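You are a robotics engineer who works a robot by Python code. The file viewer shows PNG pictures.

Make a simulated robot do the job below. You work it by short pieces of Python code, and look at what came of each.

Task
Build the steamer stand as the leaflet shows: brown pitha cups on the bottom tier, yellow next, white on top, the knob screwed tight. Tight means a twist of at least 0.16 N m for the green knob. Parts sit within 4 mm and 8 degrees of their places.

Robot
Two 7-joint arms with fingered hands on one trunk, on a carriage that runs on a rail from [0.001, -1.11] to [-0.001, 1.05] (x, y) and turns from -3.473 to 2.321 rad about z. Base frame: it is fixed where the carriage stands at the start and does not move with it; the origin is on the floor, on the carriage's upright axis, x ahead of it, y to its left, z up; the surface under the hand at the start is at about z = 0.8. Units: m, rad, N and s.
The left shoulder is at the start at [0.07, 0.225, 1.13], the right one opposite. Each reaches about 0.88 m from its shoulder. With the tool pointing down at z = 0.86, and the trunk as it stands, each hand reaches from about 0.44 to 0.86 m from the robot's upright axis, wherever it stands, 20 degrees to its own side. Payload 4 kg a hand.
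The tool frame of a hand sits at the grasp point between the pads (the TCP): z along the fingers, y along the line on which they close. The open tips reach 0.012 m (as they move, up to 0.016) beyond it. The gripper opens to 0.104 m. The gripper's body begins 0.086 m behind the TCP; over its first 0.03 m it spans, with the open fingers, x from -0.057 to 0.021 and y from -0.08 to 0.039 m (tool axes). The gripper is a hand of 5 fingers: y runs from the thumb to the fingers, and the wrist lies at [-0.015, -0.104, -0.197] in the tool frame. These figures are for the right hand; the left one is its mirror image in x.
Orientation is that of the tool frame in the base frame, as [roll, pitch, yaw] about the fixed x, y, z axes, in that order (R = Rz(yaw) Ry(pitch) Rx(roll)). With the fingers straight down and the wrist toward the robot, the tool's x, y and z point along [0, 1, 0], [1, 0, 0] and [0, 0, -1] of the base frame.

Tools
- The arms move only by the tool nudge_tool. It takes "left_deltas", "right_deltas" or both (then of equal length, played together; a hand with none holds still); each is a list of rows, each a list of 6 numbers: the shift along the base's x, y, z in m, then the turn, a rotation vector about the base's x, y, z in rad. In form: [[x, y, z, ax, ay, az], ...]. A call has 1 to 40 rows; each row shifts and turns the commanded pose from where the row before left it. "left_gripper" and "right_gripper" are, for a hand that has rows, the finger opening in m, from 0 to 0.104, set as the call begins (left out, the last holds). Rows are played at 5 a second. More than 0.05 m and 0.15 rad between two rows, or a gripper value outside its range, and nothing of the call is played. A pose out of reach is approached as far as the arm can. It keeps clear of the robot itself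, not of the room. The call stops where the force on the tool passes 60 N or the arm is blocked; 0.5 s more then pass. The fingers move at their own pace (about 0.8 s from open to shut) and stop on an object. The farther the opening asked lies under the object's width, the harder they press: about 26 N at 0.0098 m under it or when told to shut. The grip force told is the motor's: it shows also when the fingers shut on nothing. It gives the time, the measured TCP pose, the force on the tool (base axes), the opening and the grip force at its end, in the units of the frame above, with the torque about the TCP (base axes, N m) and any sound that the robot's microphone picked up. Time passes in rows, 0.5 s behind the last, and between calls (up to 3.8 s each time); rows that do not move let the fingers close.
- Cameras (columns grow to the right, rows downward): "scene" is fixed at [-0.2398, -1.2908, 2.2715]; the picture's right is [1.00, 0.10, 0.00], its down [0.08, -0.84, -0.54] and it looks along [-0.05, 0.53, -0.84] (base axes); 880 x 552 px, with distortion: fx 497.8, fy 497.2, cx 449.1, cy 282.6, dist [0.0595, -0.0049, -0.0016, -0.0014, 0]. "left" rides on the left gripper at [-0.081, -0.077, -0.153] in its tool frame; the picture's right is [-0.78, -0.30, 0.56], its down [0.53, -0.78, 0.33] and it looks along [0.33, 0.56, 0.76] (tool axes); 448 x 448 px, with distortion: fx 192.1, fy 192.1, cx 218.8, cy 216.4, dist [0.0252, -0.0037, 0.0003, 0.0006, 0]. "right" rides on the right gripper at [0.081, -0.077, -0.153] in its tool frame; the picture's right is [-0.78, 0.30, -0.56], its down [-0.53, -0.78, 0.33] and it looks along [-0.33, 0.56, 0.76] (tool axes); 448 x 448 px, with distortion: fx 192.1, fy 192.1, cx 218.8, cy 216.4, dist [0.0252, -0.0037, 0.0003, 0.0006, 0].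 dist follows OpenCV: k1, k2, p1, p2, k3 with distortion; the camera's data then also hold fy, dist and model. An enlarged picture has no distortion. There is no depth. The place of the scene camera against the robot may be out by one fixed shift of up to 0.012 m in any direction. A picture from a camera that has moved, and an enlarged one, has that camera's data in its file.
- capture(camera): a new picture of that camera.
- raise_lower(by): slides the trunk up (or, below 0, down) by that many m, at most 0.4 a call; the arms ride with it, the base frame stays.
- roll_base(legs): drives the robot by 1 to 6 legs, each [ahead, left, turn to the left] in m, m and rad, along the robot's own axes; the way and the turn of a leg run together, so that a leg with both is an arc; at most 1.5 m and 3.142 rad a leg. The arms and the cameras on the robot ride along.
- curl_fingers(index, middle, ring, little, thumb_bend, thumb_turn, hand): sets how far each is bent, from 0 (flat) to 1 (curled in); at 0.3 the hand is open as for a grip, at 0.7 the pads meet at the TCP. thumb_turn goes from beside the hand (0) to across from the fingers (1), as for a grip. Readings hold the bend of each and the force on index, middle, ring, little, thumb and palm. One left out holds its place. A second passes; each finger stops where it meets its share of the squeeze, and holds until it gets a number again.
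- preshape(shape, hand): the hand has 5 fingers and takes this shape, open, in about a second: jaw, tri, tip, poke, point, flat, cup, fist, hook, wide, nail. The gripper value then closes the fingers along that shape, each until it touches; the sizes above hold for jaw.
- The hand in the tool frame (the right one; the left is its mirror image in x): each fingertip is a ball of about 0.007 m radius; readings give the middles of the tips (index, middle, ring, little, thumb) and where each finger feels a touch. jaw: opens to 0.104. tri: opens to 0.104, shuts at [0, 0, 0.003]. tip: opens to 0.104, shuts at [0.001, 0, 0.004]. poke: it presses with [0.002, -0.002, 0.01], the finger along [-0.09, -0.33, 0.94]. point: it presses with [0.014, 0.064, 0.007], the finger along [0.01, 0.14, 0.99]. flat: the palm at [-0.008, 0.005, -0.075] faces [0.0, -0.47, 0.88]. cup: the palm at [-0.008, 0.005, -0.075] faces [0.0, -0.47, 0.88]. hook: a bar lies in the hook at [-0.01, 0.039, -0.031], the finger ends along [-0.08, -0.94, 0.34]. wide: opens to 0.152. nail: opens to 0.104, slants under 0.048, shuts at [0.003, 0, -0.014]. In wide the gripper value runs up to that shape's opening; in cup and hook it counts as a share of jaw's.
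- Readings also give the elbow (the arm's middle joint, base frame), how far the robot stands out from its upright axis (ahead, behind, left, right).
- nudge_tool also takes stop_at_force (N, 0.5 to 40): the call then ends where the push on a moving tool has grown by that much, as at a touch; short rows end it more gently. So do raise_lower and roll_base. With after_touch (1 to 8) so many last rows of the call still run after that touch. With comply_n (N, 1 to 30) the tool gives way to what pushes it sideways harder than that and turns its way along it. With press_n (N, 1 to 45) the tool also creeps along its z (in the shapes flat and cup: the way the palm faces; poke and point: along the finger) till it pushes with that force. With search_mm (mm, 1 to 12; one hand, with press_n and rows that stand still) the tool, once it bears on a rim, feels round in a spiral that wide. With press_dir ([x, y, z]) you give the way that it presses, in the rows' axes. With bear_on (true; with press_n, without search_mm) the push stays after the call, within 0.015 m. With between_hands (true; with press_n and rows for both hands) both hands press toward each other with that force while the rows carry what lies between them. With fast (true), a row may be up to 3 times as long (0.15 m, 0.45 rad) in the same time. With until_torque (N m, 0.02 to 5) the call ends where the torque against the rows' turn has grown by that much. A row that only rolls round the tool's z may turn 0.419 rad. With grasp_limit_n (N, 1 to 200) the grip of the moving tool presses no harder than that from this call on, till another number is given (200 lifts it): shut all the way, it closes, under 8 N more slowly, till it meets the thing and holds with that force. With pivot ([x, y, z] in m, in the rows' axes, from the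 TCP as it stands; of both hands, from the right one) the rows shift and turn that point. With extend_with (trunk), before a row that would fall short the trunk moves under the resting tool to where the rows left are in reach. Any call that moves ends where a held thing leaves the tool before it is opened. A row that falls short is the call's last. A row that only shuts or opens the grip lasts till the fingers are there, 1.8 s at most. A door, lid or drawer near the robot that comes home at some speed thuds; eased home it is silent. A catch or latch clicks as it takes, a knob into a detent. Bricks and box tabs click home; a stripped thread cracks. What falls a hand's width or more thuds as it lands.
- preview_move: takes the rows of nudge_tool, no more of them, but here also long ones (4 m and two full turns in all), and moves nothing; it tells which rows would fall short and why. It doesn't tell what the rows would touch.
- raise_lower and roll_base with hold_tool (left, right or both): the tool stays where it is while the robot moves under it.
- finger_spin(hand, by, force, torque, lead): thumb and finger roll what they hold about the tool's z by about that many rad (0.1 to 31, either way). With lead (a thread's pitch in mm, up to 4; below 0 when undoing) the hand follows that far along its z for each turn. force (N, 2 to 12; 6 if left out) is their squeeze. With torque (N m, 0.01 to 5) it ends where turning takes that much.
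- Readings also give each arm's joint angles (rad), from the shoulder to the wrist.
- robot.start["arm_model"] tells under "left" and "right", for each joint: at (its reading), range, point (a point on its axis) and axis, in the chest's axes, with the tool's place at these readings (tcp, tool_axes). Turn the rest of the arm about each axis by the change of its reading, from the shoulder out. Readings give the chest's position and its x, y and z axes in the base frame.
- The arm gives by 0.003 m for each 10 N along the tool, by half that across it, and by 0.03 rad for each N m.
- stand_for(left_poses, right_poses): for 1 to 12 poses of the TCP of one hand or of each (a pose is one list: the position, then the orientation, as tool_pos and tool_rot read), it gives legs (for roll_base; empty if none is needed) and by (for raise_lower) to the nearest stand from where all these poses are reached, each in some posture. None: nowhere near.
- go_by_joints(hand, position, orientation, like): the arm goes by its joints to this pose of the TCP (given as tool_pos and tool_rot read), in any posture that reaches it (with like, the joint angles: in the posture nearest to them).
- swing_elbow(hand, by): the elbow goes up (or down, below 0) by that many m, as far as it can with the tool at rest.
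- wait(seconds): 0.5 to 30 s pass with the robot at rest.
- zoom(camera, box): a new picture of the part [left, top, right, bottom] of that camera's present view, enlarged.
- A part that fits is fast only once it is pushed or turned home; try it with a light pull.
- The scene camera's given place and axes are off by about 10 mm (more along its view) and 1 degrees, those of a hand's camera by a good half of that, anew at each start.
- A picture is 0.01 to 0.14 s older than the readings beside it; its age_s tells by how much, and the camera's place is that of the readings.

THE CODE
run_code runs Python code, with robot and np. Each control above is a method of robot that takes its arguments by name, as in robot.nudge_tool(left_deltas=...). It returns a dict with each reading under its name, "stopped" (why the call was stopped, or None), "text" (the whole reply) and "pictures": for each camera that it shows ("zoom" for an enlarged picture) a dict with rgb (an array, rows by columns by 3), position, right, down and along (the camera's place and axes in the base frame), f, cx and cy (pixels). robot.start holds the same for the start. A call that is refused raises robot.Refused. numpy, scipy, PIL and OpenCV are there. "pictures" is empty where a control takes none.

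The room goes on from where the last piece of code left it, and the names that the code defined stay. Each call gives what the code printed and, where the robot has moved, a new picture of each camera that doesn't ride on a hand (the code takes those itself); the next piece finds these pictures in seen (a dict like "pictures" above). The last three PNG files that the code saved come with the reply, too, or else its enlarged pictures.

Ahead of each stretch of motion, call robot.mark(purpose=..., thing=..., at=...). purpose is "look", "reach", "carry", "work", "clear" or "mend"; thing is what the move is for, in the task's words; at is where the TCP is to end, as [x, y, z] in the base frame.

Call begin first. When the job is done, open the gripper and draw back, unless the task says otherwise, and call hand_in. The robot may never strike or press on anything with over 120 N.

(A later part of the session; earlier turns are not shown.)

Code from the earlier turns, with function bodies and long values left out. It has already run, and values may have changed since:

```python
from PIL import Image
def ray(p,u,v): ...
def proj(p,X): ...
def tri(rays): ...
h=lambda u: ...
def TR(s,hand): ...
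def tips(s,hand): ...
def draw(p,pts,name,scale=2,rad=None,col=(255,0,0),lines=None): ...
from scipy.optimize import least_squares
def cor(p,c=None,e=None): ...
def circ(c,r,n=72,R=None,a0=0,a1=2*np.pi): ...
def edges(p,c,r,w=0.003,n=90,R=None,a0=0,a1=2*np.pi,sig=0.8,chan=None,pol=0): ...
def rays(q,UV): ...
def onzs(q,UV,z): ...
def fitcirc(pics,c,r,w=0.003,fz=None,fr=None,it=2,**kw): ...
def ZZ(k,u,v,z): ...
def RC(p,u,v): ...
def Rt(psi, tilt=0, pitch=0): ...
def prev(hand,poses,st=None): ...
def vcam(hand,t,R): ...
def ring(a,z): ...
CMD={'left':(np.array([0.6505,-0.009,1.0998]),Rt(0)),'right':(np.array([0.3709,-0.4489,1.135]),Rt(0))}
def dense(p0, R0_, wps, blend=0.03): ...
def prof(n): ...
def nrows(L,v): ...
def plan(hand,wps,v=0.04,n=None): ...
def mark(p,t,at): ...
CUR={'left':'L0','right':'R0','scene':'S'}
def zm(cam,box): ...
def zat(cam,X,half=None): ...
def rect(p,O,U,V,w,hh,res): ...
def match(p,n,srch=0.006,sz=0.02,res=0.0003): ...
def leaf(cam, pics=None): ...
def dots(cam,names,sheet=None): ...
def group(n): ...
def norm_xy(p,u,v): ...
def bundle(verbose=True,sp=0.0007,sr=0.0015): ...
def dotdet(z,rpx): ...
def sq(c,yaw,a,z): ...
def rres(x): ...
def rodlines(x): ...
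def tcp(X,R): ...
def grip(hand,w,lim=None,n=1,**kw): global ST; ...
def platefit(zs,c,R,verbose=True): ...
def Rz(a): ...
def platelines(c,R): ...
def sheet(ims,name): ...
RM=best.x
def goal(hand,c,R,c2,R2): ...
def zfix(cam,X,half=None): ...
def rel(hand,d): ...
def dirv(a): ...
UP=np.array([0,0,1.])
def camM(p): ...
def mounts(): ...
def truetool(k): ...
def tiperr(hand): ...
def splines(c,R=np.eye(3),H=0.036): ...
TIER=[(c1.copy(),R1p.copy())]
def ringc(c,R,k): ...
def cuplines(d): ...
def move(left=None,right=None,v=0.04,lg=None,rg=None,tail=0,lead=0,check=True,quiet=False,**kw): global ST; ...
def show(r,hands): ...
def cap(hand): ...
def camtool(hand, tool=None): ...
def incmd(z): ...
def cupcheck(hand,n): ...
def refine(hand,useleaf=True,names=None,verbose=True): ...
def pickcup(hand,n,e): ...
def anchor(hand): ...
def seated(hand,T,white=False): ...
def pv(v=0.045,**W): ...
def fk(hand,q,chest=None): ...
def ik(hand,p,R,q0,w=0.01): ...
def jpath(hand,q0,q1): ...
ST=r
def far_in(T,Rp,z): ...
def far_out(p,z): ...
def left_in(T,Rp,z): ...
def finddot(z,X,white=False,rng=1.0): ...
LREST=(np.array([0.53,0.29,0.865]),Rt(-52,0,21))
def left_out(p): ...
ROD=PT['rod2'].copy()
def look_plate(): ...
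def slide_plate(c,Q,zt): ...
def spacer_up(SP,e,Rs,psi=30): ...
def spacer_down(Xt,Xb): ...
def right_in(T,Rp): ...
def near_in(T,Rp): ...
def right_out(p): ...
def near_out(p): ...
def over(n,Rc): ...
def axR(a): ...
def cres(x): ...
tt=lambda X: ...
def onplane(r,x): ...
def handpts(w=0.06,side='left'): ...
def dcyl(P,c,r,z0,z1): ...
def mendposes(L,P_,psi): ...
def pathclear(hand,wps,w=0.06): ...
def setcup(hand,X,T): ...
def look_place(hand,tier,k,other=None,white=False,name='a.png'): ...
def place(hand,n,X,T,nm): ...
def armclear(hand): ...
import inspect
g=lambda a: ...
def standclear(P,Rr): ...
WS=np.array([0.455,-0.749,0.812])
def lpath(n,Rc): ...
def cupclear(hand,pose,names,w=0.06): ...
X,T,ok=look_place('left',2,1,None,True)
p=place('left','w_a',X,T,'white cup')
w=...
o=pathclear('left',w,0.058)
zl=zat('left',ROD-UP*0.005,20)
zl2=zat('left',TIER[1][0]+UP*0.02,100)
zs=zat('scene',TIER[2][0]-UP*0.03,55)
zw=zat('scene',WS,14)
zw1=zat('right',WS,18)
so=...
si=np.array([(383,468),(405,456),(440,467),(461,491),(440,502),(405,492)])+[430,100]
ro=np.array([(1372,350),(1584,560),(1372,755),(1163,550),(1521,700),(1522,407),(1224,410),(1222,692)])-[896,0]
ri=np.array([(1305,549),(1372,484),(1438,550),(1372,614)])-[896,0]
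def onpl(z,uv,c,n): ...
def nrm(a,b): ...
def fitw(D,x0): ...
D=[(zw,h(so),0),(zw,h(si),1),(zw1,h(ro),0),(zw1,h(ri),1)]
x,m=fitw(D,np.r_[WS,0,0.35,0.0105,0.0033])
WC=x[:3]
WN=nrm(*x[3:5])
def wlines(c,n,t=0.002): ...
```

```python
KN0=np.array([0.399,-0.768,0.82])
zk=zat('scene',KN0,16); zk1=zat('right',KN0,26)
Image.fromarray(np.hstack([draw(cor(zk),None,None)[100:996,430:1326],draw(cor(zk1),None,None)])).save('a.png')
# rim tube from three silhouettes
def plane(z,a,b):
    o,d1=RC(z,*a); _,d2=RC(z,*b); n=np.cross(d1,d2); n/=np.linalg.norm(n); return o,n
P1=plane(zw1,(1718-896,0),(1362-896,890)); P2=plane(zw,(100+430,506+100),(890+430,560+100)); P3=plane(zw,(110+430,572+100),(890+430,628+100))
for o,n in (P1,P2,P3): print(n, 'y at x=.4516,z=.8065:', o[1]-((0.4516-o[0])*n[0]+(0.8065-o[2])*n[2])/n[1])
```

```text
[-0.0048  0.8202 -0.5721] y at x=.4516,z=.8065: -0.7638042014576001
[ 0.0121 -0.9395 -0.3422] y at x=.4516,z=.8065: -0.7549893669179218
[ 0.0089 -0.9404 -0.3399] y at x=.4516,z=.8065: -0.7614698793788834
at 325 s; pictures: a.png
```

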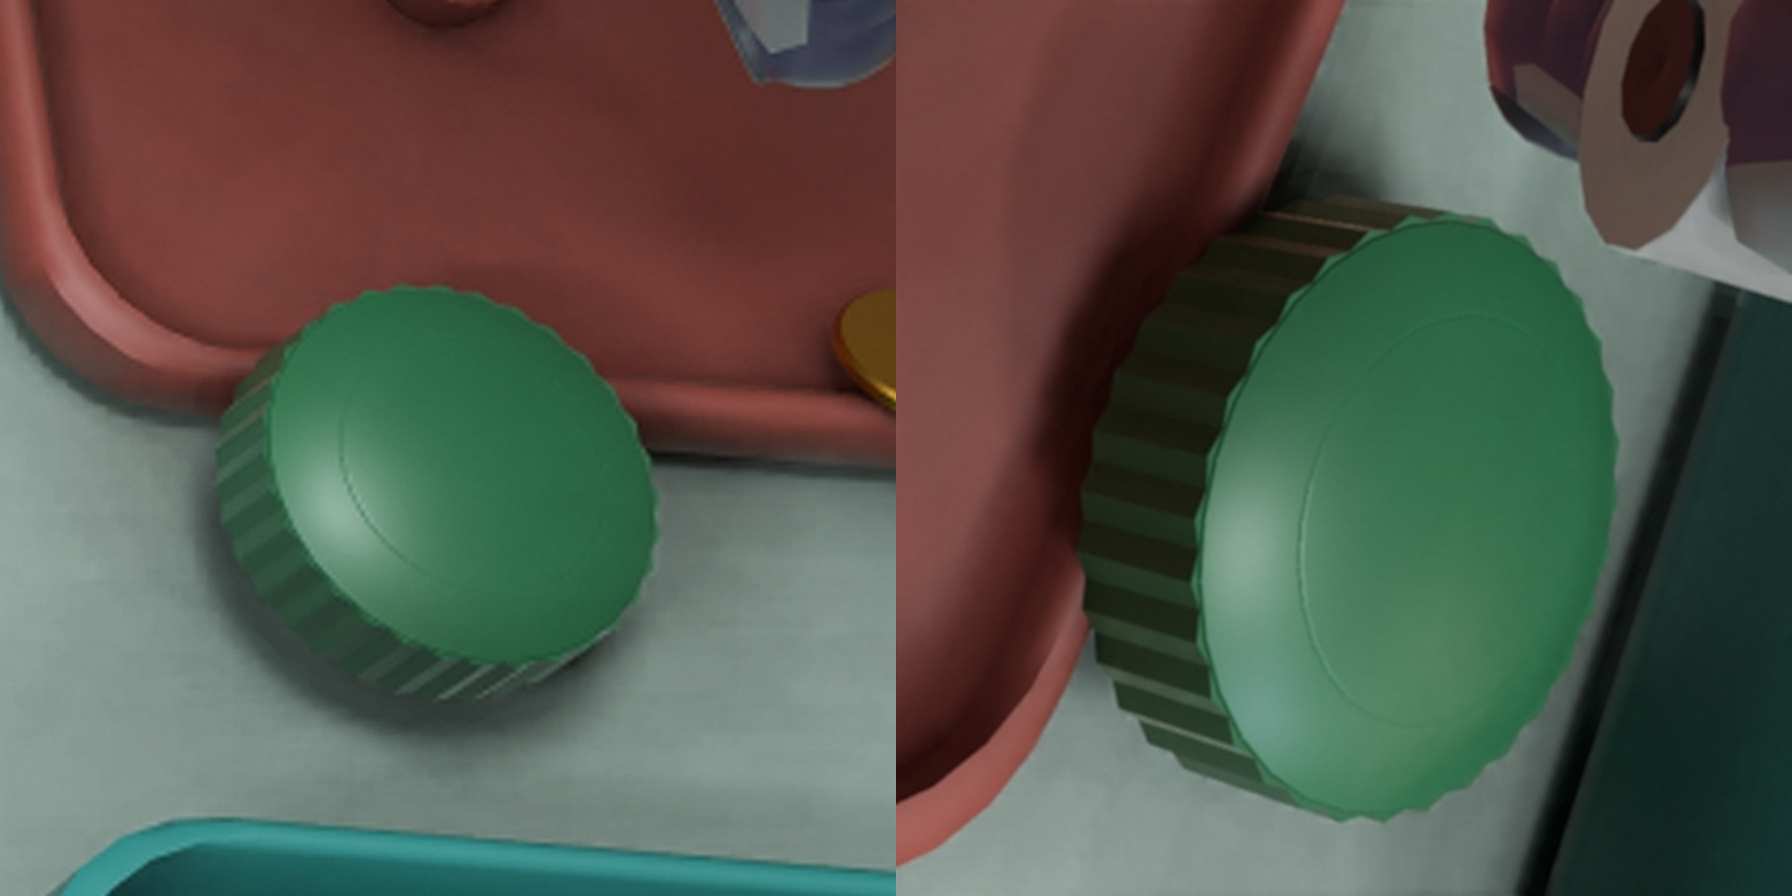

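```python
kso=np.array([(270,395),(292,340),(345,300),(420,286),(505,307),(580,358),(638,425),(658,500),(645,580),(595,635),(520,663),(440,655),(365,612),(303,545),(274,470)])+[430,100]
kro=np.array([(1192,580),(1208,455),(1258,340),(1328,262),(1410,217),(1490,217),(1557,260),(1603,345),(1619,440),(1605,560),(1566,660),(1500,765),(1420,812),(1340,820),(1262,780),(1214,700)])-[896,0]
ksi=np.array([(342,440),(358,500),(405,555),(480,585)])+[430,100]
kri=np.array([(1302,570),(1325,440),(1390,345),(1475,316),(1540,340),(1430,724),(1340,675)])-[896,0]
def res(y):
    c=y[:3]; n=nrm(*y[3:5])
    return np.concatenate([np.linalg.norm(onpl(z,h(uv),c,n)-c,axis=1)-y[5] for z,uv in[(zk,kso),(zk1,kro)]]+[np.linalg.norm(onpl(z,h(uv),c+n*y[7],n)-c-n*y[7],axis=1)-y[6] for z,uv in[(zk,ksi),(zk1,kri)]])
s=least_squares(res,np.r_[KN0,0,0,0.018,0.012,0.003],x_scale=[1e-3]*3+[.1,.1,1e-3,1e-3,1e-3],loss='cauchy',f_scale=3e-4); print(s.x,np.median(np.abs(s.fun)))
KC=s.x[:3].copy(); KR=s.x[5]
def klines(c,hh=0.012,n=UP):
    R=axR(n) if abs(n[2])<0.99999 else np.eye(3)
    return [circ(c,KR,R=R),circ(c-n*hh,KR,R=R),circ(c+n*s.x[7],s.x[6],R=R)]
Image.fromarray(np.hstack([draw(cor(zk),None,None,lines=klines(KC))[100:996,430:1326],draw(cor(zk1),None,None,lines=klines(KC))])).save('a.png')
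# rim tube
def rr_(y): return [abs((np.array([0.4516,y[0],y[1]])-o)@n)-y[2] for o,n in (P1,P2,P3)]
print(least_squares(rr_,[-0.758,0.8065,0.003],x_scale=1e-3).x)
```

```text
[ 0.3978 -0.7719  0.824   0.0023 -0.0293  0.0178  0.0119  0.0033] 0.00013669174331025925
[-0.7589  0.8083  0.003 ]
at 325 s; pictures: a.png
```

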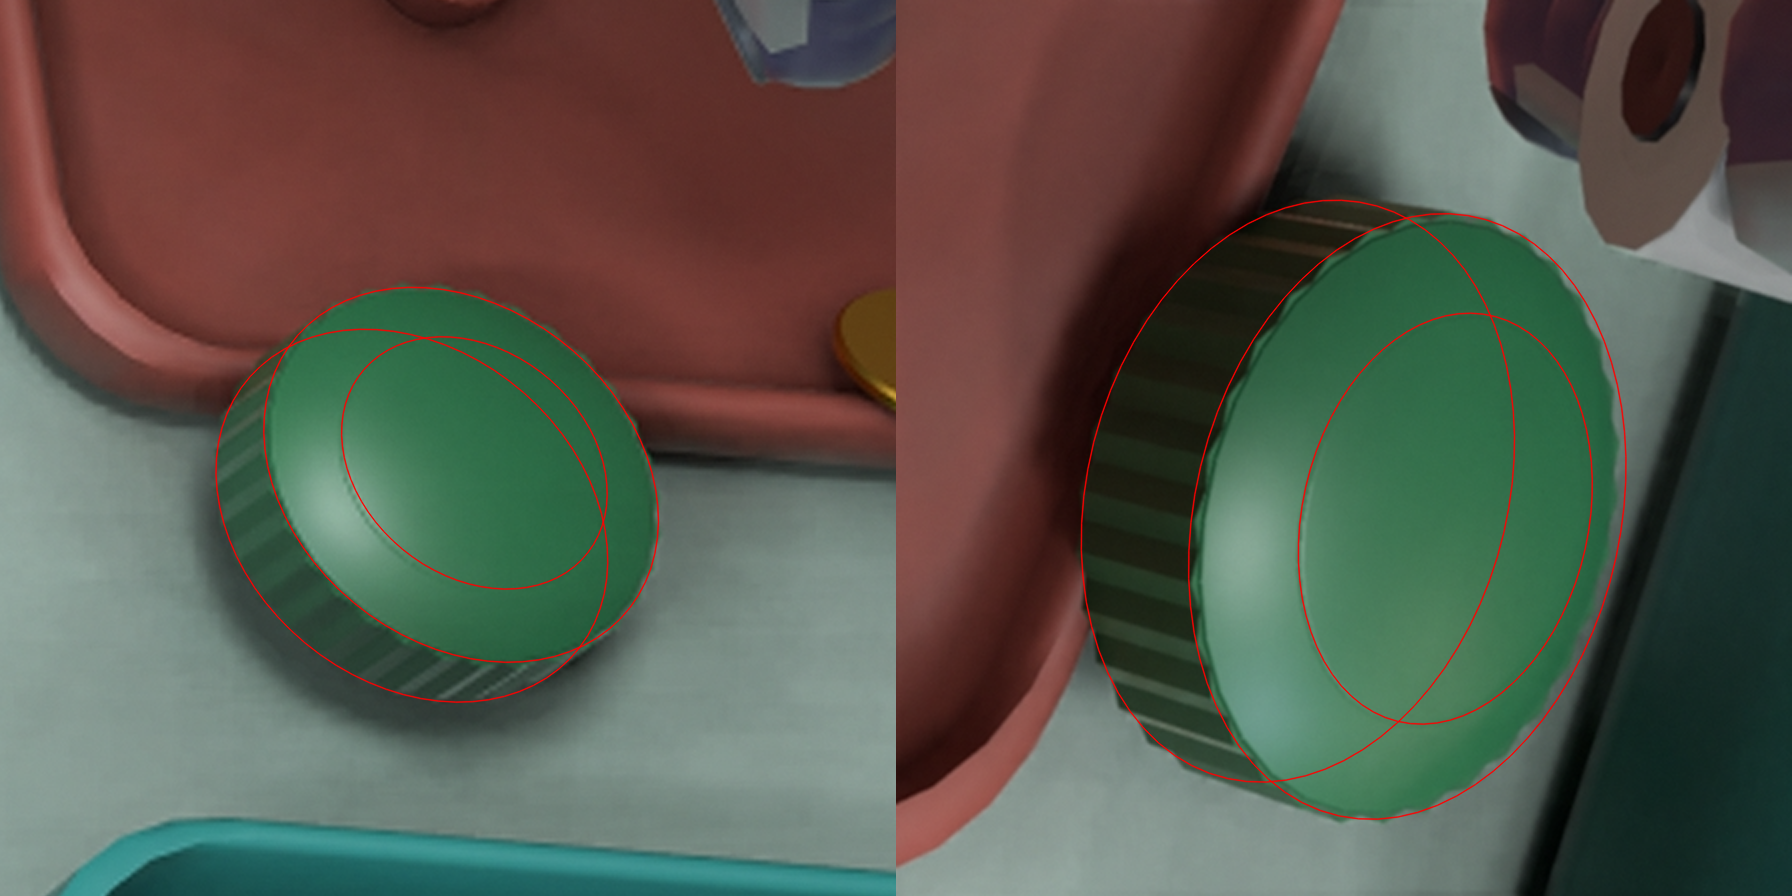

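```python
RWP=Rt(-2,-35); nW=-RWP[:,2]; print(nW)
pre=WC+nW*0.026
print(pv(right=[(pre,RWP)]), pv(right=[(pre,RWP),(WC+nW*0.002,RWP)]))
mark('reach','washer',WC+nW*0.004)
r=robot.preshape(shape='nail',hand='right'); ST=r; print(r['right_fingertips'],r['right_opening'] if 'right_opening' in r else '')
r=move(right=[(pre,RWP)],v=0.02,rg=0.032,tail=1)
print(r['right_fingertips'])
cap('right'); refine('right')
zw2=zat('right',WC+nW*0.008,37); zs=zat('scene',WC+nW*0.015,22)
sheet([draw(cor(zw2),None,None,lines=wlines(WC,WN)),draw(cor(zs),None,None,lines=wlines(WC,WN))[100:996,430:1326]],'a.png')
```

```text
[0.02   0.5732 0.8192]
(6, ['every row is in reach']) (6, ['every row is in reach'])
[[-0.0004, 0.0528, 0.0041], [-0.0095, -0.0041, -0.0469], [-0.0255, -0.0074, -0.057], [-0.0366, -0.0072, -0.0624], [0.0, -0.0589, 0.0024]] 0.1
right [ 0.4514 -0.7372  0.8341] err [-0.7  0.4  0.3] F [0.2, 0.3, 0.4] T [0.01, -0.05, 0.0] open 0.0323 grip 0.0 [0.1, 0.0, 0.1, 0.0, 0.0, 0.0] elbow [0.0561, -0.5636, 1.1174]
[[0.0027, 0.0229, -0.013], [-0.0095, -0.0041, -0.0469], [-0.0255, -0.0074, -0.057], [-0.0366, -0.0072, -0.0624], [0.0017, -0.0242, -0.0146]]
R42 0 [] true-cmd [ 0.5 -1.5 -0.6] [ 0.003 -0.004  0.002]
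at 329 s; pictures: scene, a.png
```

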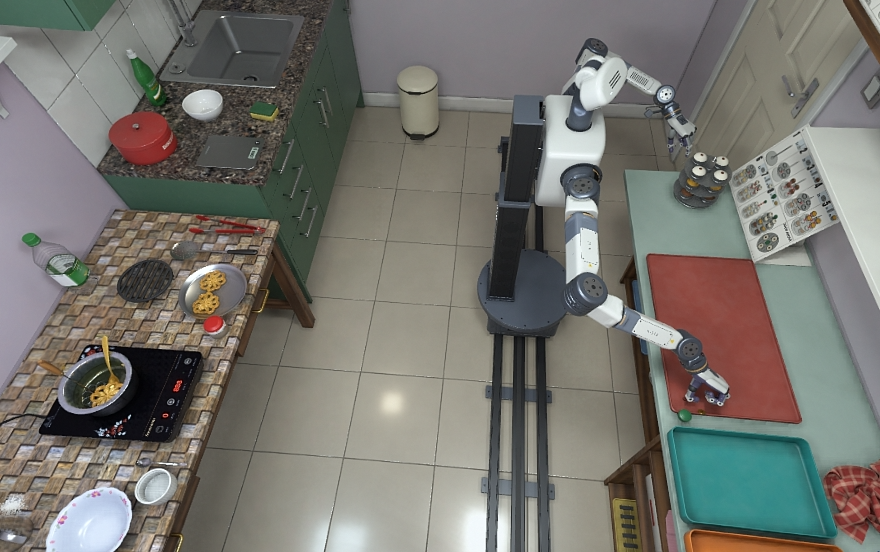

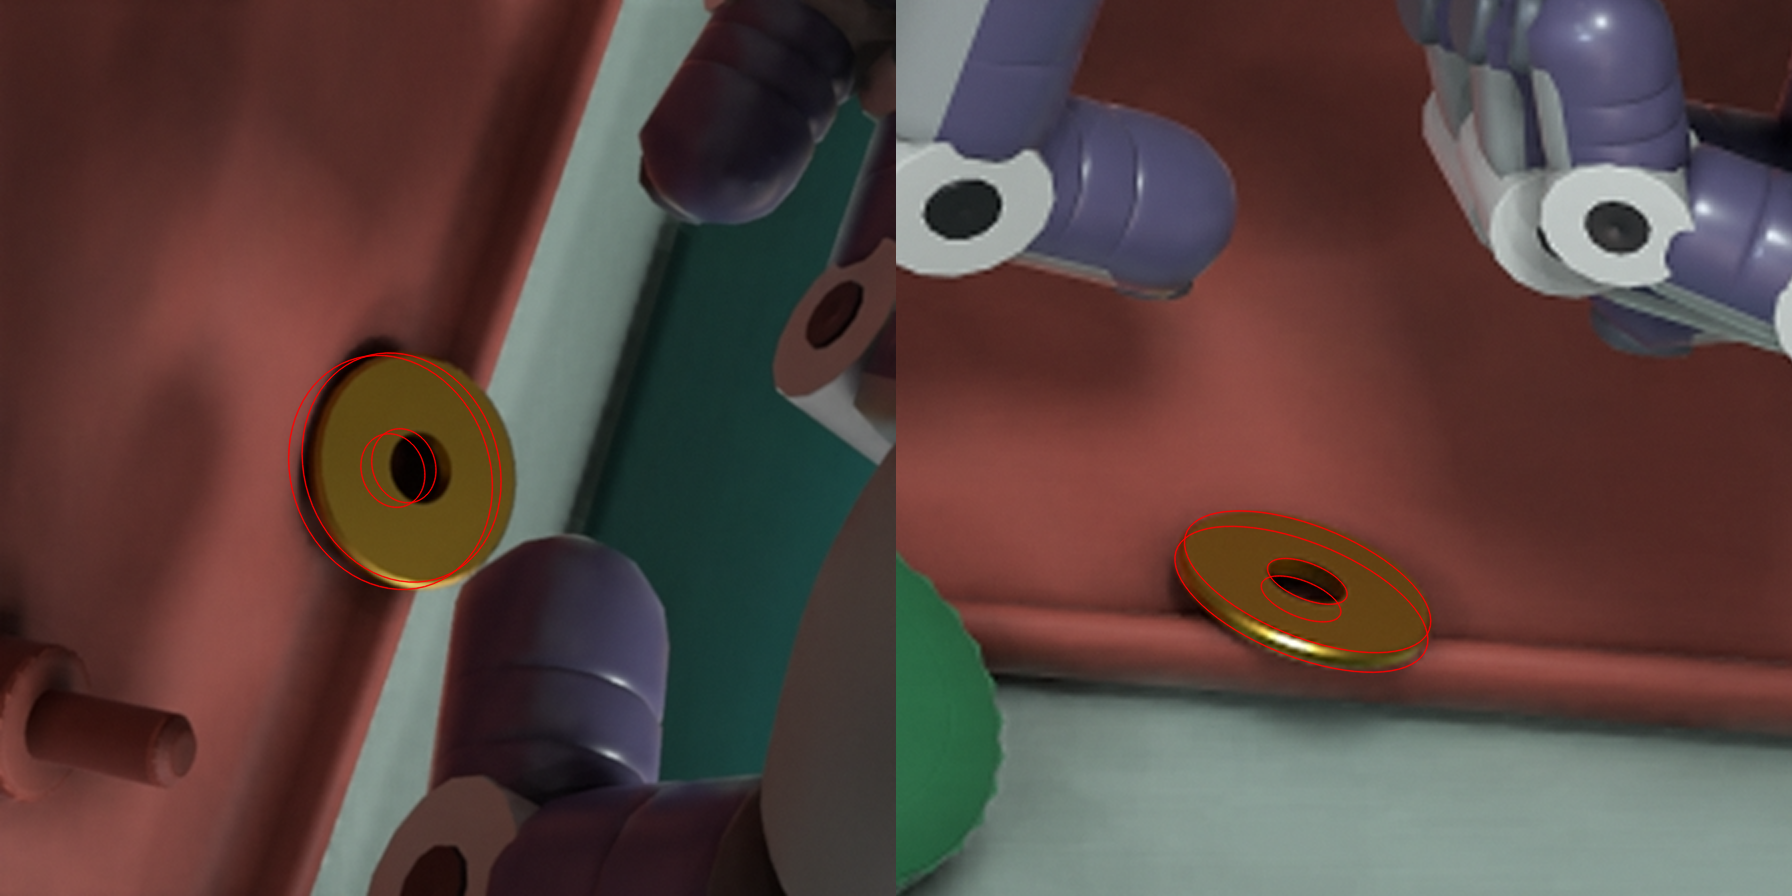

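```python
t,R=truetool(CUR['right']); print(t,TR(ST,'right')[0])
Wh,er=tri([RC(zw2,420,467),ray(cor(zs),*proj(cor(zs),WC)[0])]); print(Wh,(Wh-WC)*1000,er)
ft=np.array(ST['right_fingertips']); B=t+ft[[0,4]]@R.T
zs2=zat('scene',WC+nW*0.025,22); zr2=zat('right',t+R@[0,0,-0.01],50)
a=draw(cor(zs2),B,None,rad=0.0072,lines=wlines(WC,WN))[100:996,430:1326]; b=draw(cor(zr2),B,None,rad=0.0072,lines=wlines(Wh,WN))
sheet([b,a],'a.png'); print(R.T@(Wh-t))
```

```text
[ 0.4526 -0.7391  0.8333] [ 0.4514 -0.7372  0.8341]
[ 0.4514 -0.7529  0.8139] [-0.177  -0.3824  1.3441] [np.float64(0.00041336289674231795), np.float64(0.0004133628967424437)]
[-0.0003 -0.0008  0.0238]
at 329 s; pictures: a.png
```

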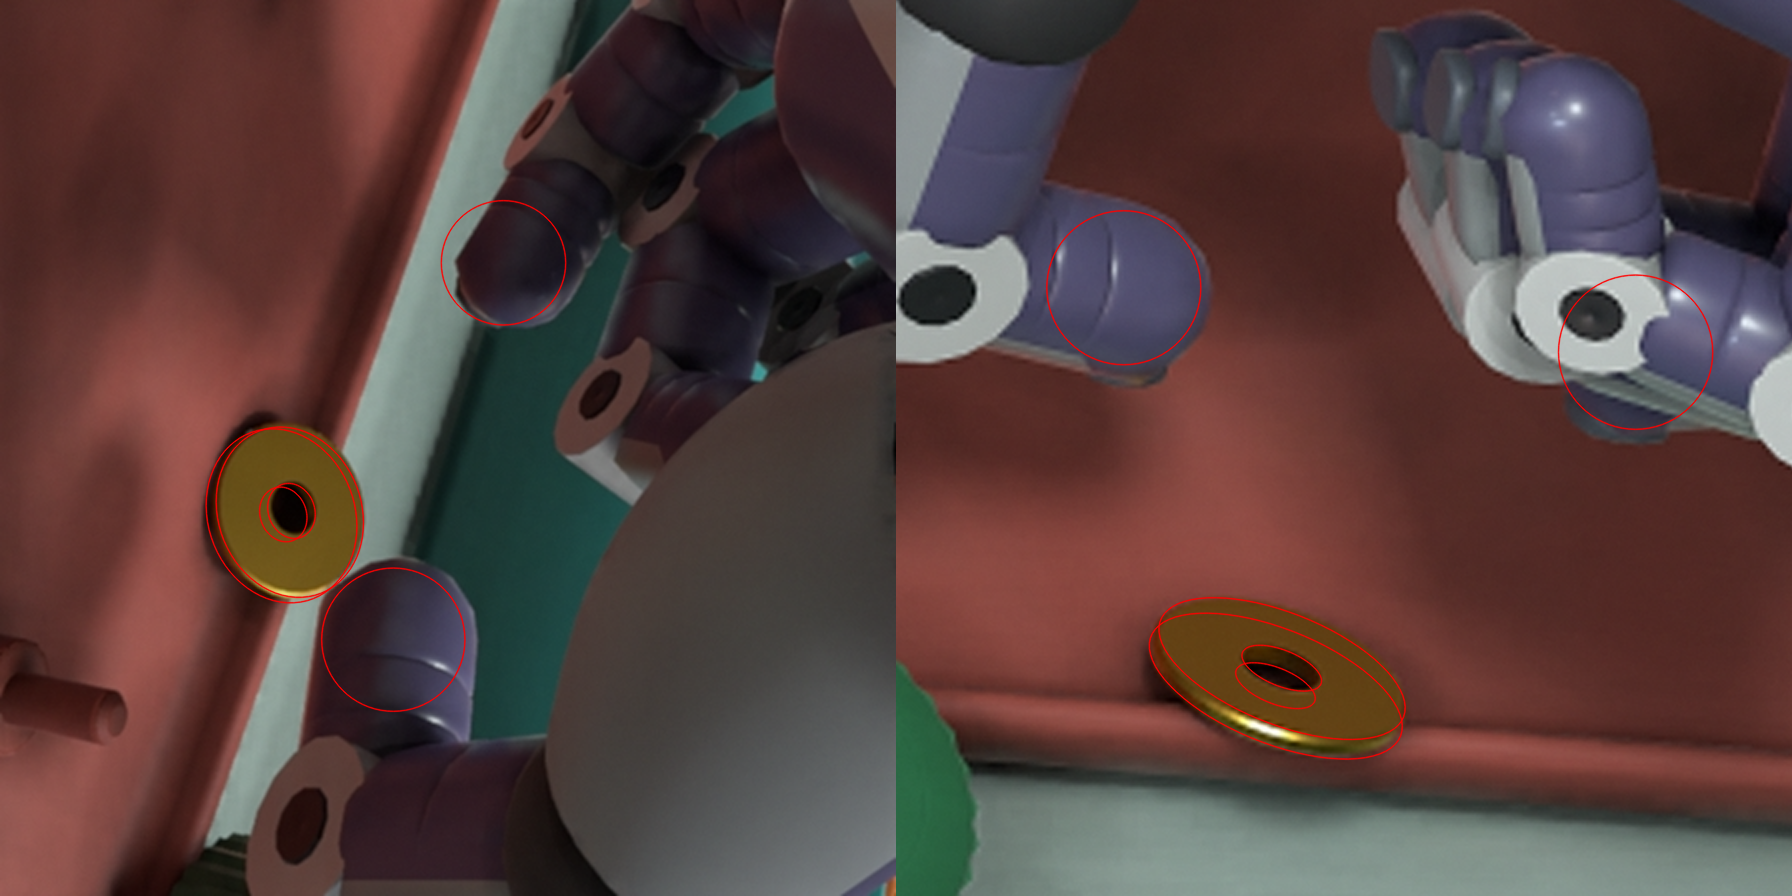

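```python
d=R@np.array([-0.0018,-0.0002,0.0275])
anchor('right')
r=move(right=[(CMD['right'][0]+R@np.array([-0.0018,-0.0002,0.012]),None,0.005),rel('right',d)],v=0.007,stop_at_force=2.0)
cap('right'); refine('right'); t,R=truetool(CUR['right'])
ft=np.array(ST['right_fingertips']); B=t+ft[[0,4]]@R.T
zs2=zat('scene',WC+nW*0.006,20); zr2=zat('right',t+R@[0,0,-0.006],37)
a=draw(cor(zs2),B,None,rad=0.0072,lines=wlines(WC,WN))[100:996,430:1326]; b=draw(cor(zr2),B,None,rad=0.0072,lines=wlines(Wh,WN))
sheet([b,a,draw(cor(zr2),None,None),draw(cor(zs2),None,None)[100:996,430:1326]],'a.png'); print(R.T@(Wh-t))
```

```text
right [ 0.4514 -0.7555  0.8123] err [-0.5  0.8  0.6] F [-0.2, 0.7, -0.2] T [-0.02, 0.01, 0.01] open 0.0323 grip 0.1 [0.0, 0.0, 0.0, 0.0, 0.0, 0.0] elbow [0.0724, -0.5646, 1.1182]
R43 0 [] true-cmd [1.2 0.7 0.8] [ 0.002 -0.005  0.003]
[ 0.0014 -0.0017 -0.0026]
at 330 s; pictures: scene, a.png
```

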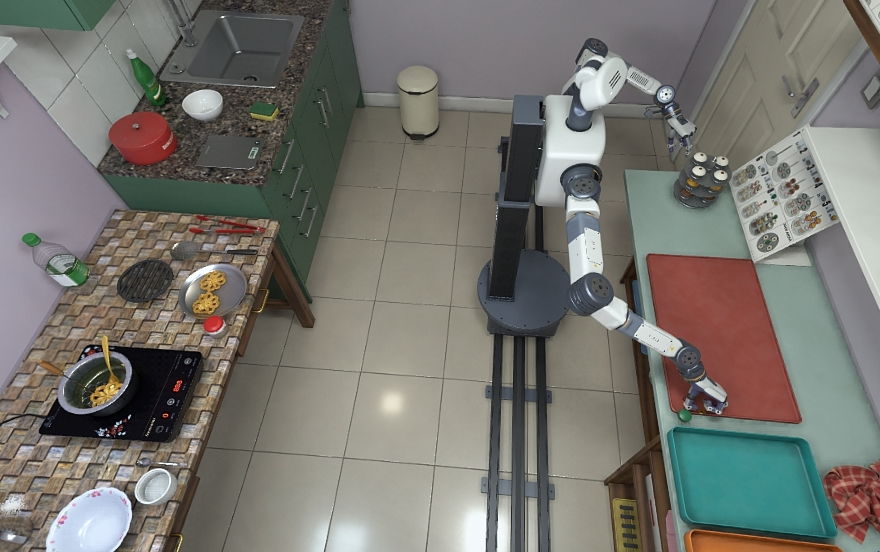

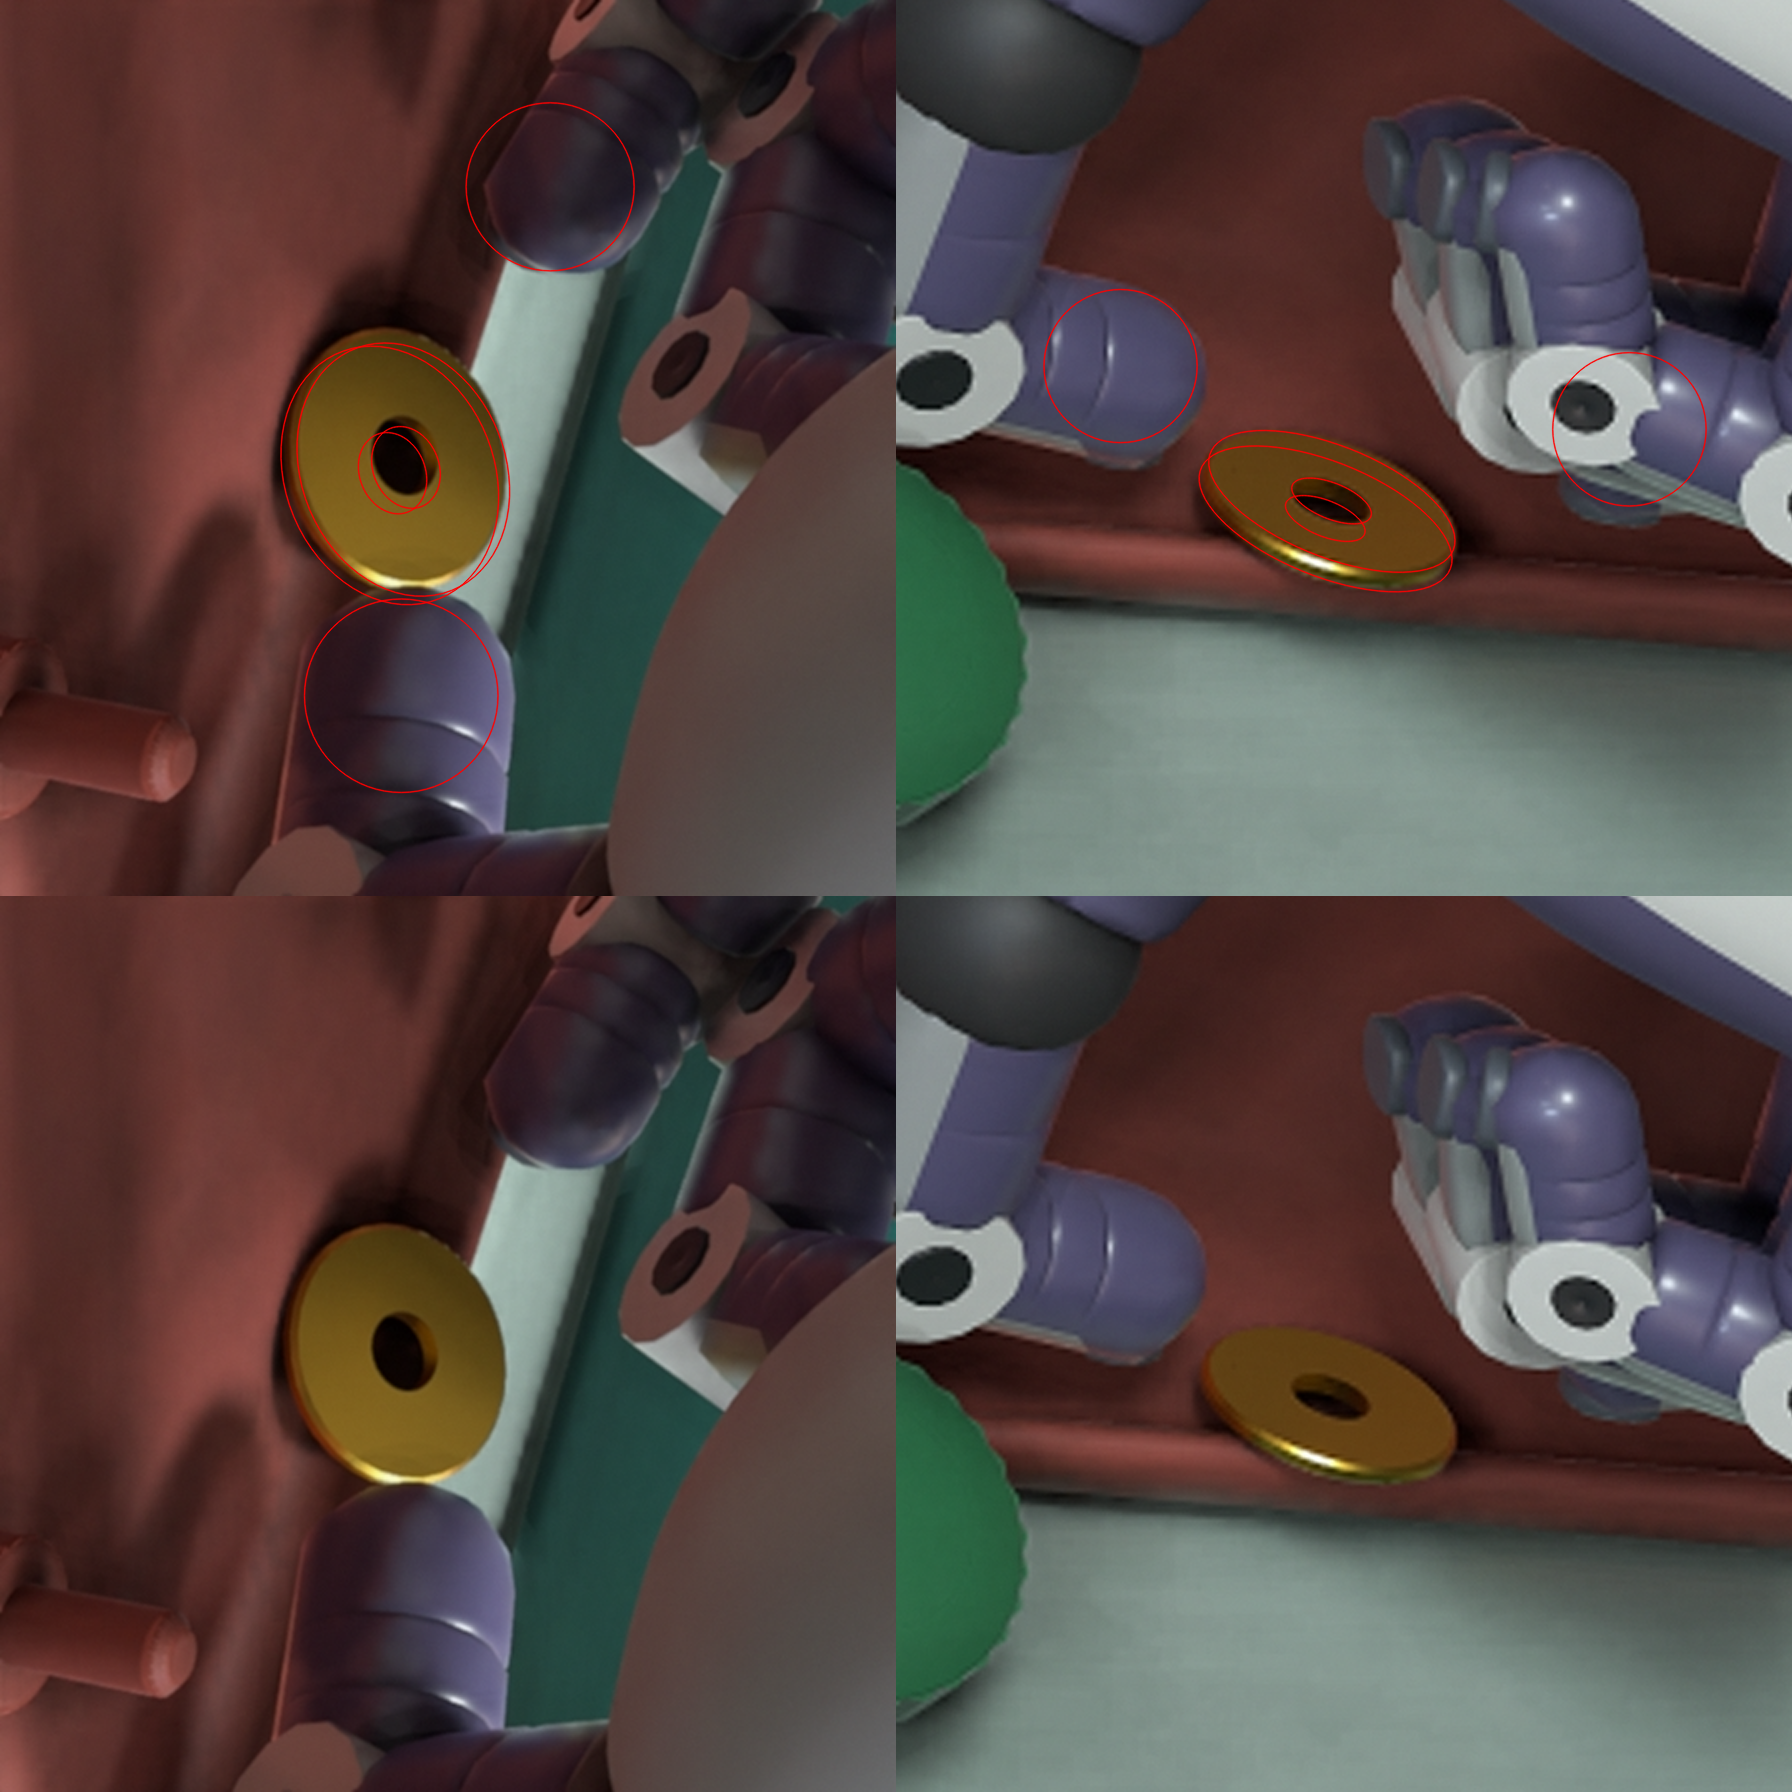

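```python
r=move(right=[rel('right',R[:,2]*0.009)],v=0.0015,stop_at_force=2.0)
print(r['stopped'])
cap('right'); refine('right'); t,R=truetool(CUR['right'])
ft=np.array(ST['right_fingertips']); B=t+ft[[0,4]]@R.T; print(ft[[0,4]])
zs2=zat('scene',WC+nW*0.006,20); zr2=zat('right',t+R@[0,0,-0.006],37)
a=draw(cor(zs2),B,None,rad=0.0072,lines=wlines(WC,WN))[100:996,430:1326]; b=draw(cor(zr2),B,None,rad=0.0072,lines=wlines(Wh,WN))
sheet([b,a],'a.png'); print(R.T@(Wh-t))
```

```text
STOPPED: stopped in row 8 (right hand): the force on the tool changed by as much as was asked; the commanded pose now lies on the row's line, as far along as the tool got
right [ 0.4519 -0.7574  0.8076] err [ 0.   1.2 -0.8] F [-0.6, 1.0, 0.2] T [-0.01, -0.02, 0.02] open 0.0318 grip 0.1 [1.7, 0.0, 0.1, 0.1, 0.0, 0.0] elbow [0.074, -0.5657, 1.1188]
stopped in row 8 (right hand): the force on the tool changed by as much as was asked; the commanded pose now lies on the row's line, as far along as the tool got
R44 0 [] true-cmd [ 0.5 -0.2 -1.8] [ 0.001 -0.002  0.005]
[[ 0.0027  0.0229 -0.013 ]
 [ 0.0017 -0.0242 -0.0146]]
[ 0.0007 -0.0011 -0.0093]
at 332 s; pictures: scene, a.png
```

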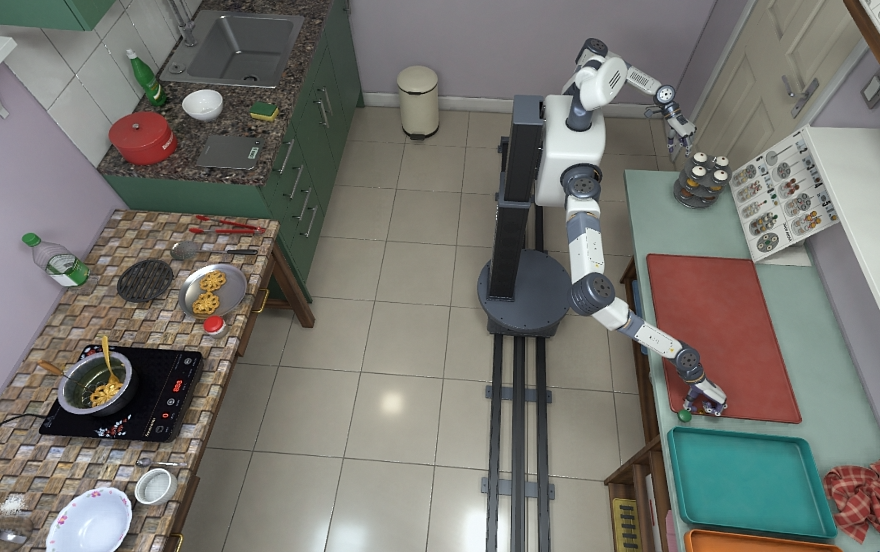

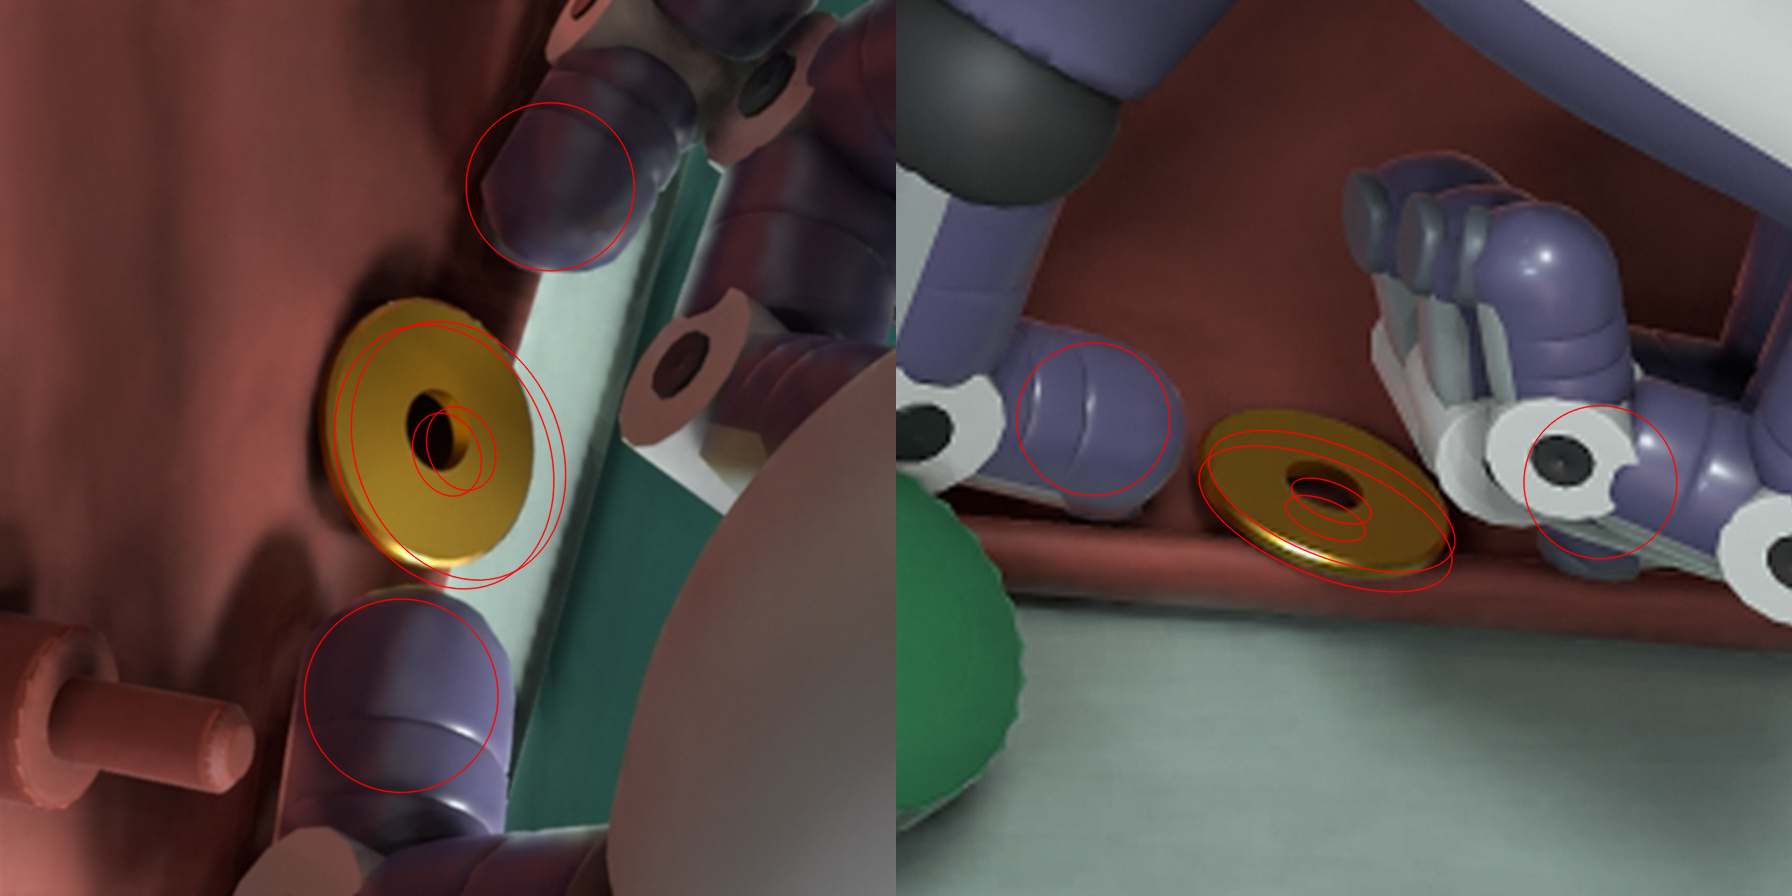

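```python
def autow(pics,c,n,it=3):
    xx=np.r_[c,n[0]/n[2],n[1]/n[2],0.0110,0.0034]; w=0.0022
    for k in range(it):
        D=[]
        for z in pics:
            f=z['rgb'].astype(np.float32); zz=dict(z); yel=(f[...,1]-f[...,2])/(f.sum(2)+30)*600
            zz['rgb']=np.stack([yel]*3,-1)
            n_=nrm(*xx[3:5]); R_=axR(n_) if n_[2]<0.99999 else np.eye(3)
            E=edges(zz,xx[:3]-n_*0.0007,0.0112,w,R=R_,chan=[1,0,0],pol=-1); D.append((z,E))
        def res(y):
            n_=nrm(*y[3:5]); o=[]
            for z,E in D:
                a=np.linalg.norm(onpl(z,E,y[:3]-n_*0.0003,n_)-(y[:3]-n_*0.0003),axis=1); b=np.linalg.norm(onpl(z,E,y[:3]-n_*0.0016,n_)-(y[:3]-n_*0.0016),axis=1)
                o.append(np.minimum(a,b)-y[5])
            return np.concatenate(o)
        s=least_squares(res,xx[:6],x_scale=[1e-3]*3+[.1,.1,1e-3],loss='cauchy',f_scale=1.5e-4); xx[:6]=s.x; w=max(w*0.6,0.001)
    return xx[:3].copy(),nrm(*xx[3:5]),xx[5],np.median(np.abs(s.fun))
W2,N2,r2,m=autow([zs2,zr2],WC+[0,0.0015,0],WN); print(W2,N2,np.degrees(np.arccos(N2[2])),r2,m)
print('in tool',R.T@(W2-t),R.T@N2)
a=draw(cor(zs2),B,None,rad=0.0072,lines=wlines(W2,N2))[100:996,430:1326]; b=draw(cor(zr2),B,None,rad=0.0072,lines=wlines(W2,N2))
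zA=zat('scene',np.array([0.43,-0.755,0.815]),25)
sheet([b,a],'a.png'); draw(cor(zA),None,'b.png',lines=klines(KC))
```

```text
[ 0.4517 -0.7508  0.8122] [-0.0007  0.489   0.8723] 29.277377237802582 0.010810075037017666 0.00011987800707606404
in tool [ 0.0033 -0.0009 -0.0091] [-0.0987 -0.0135 -0.995 ]
at 332 s; pictures: a.png, b.png
```

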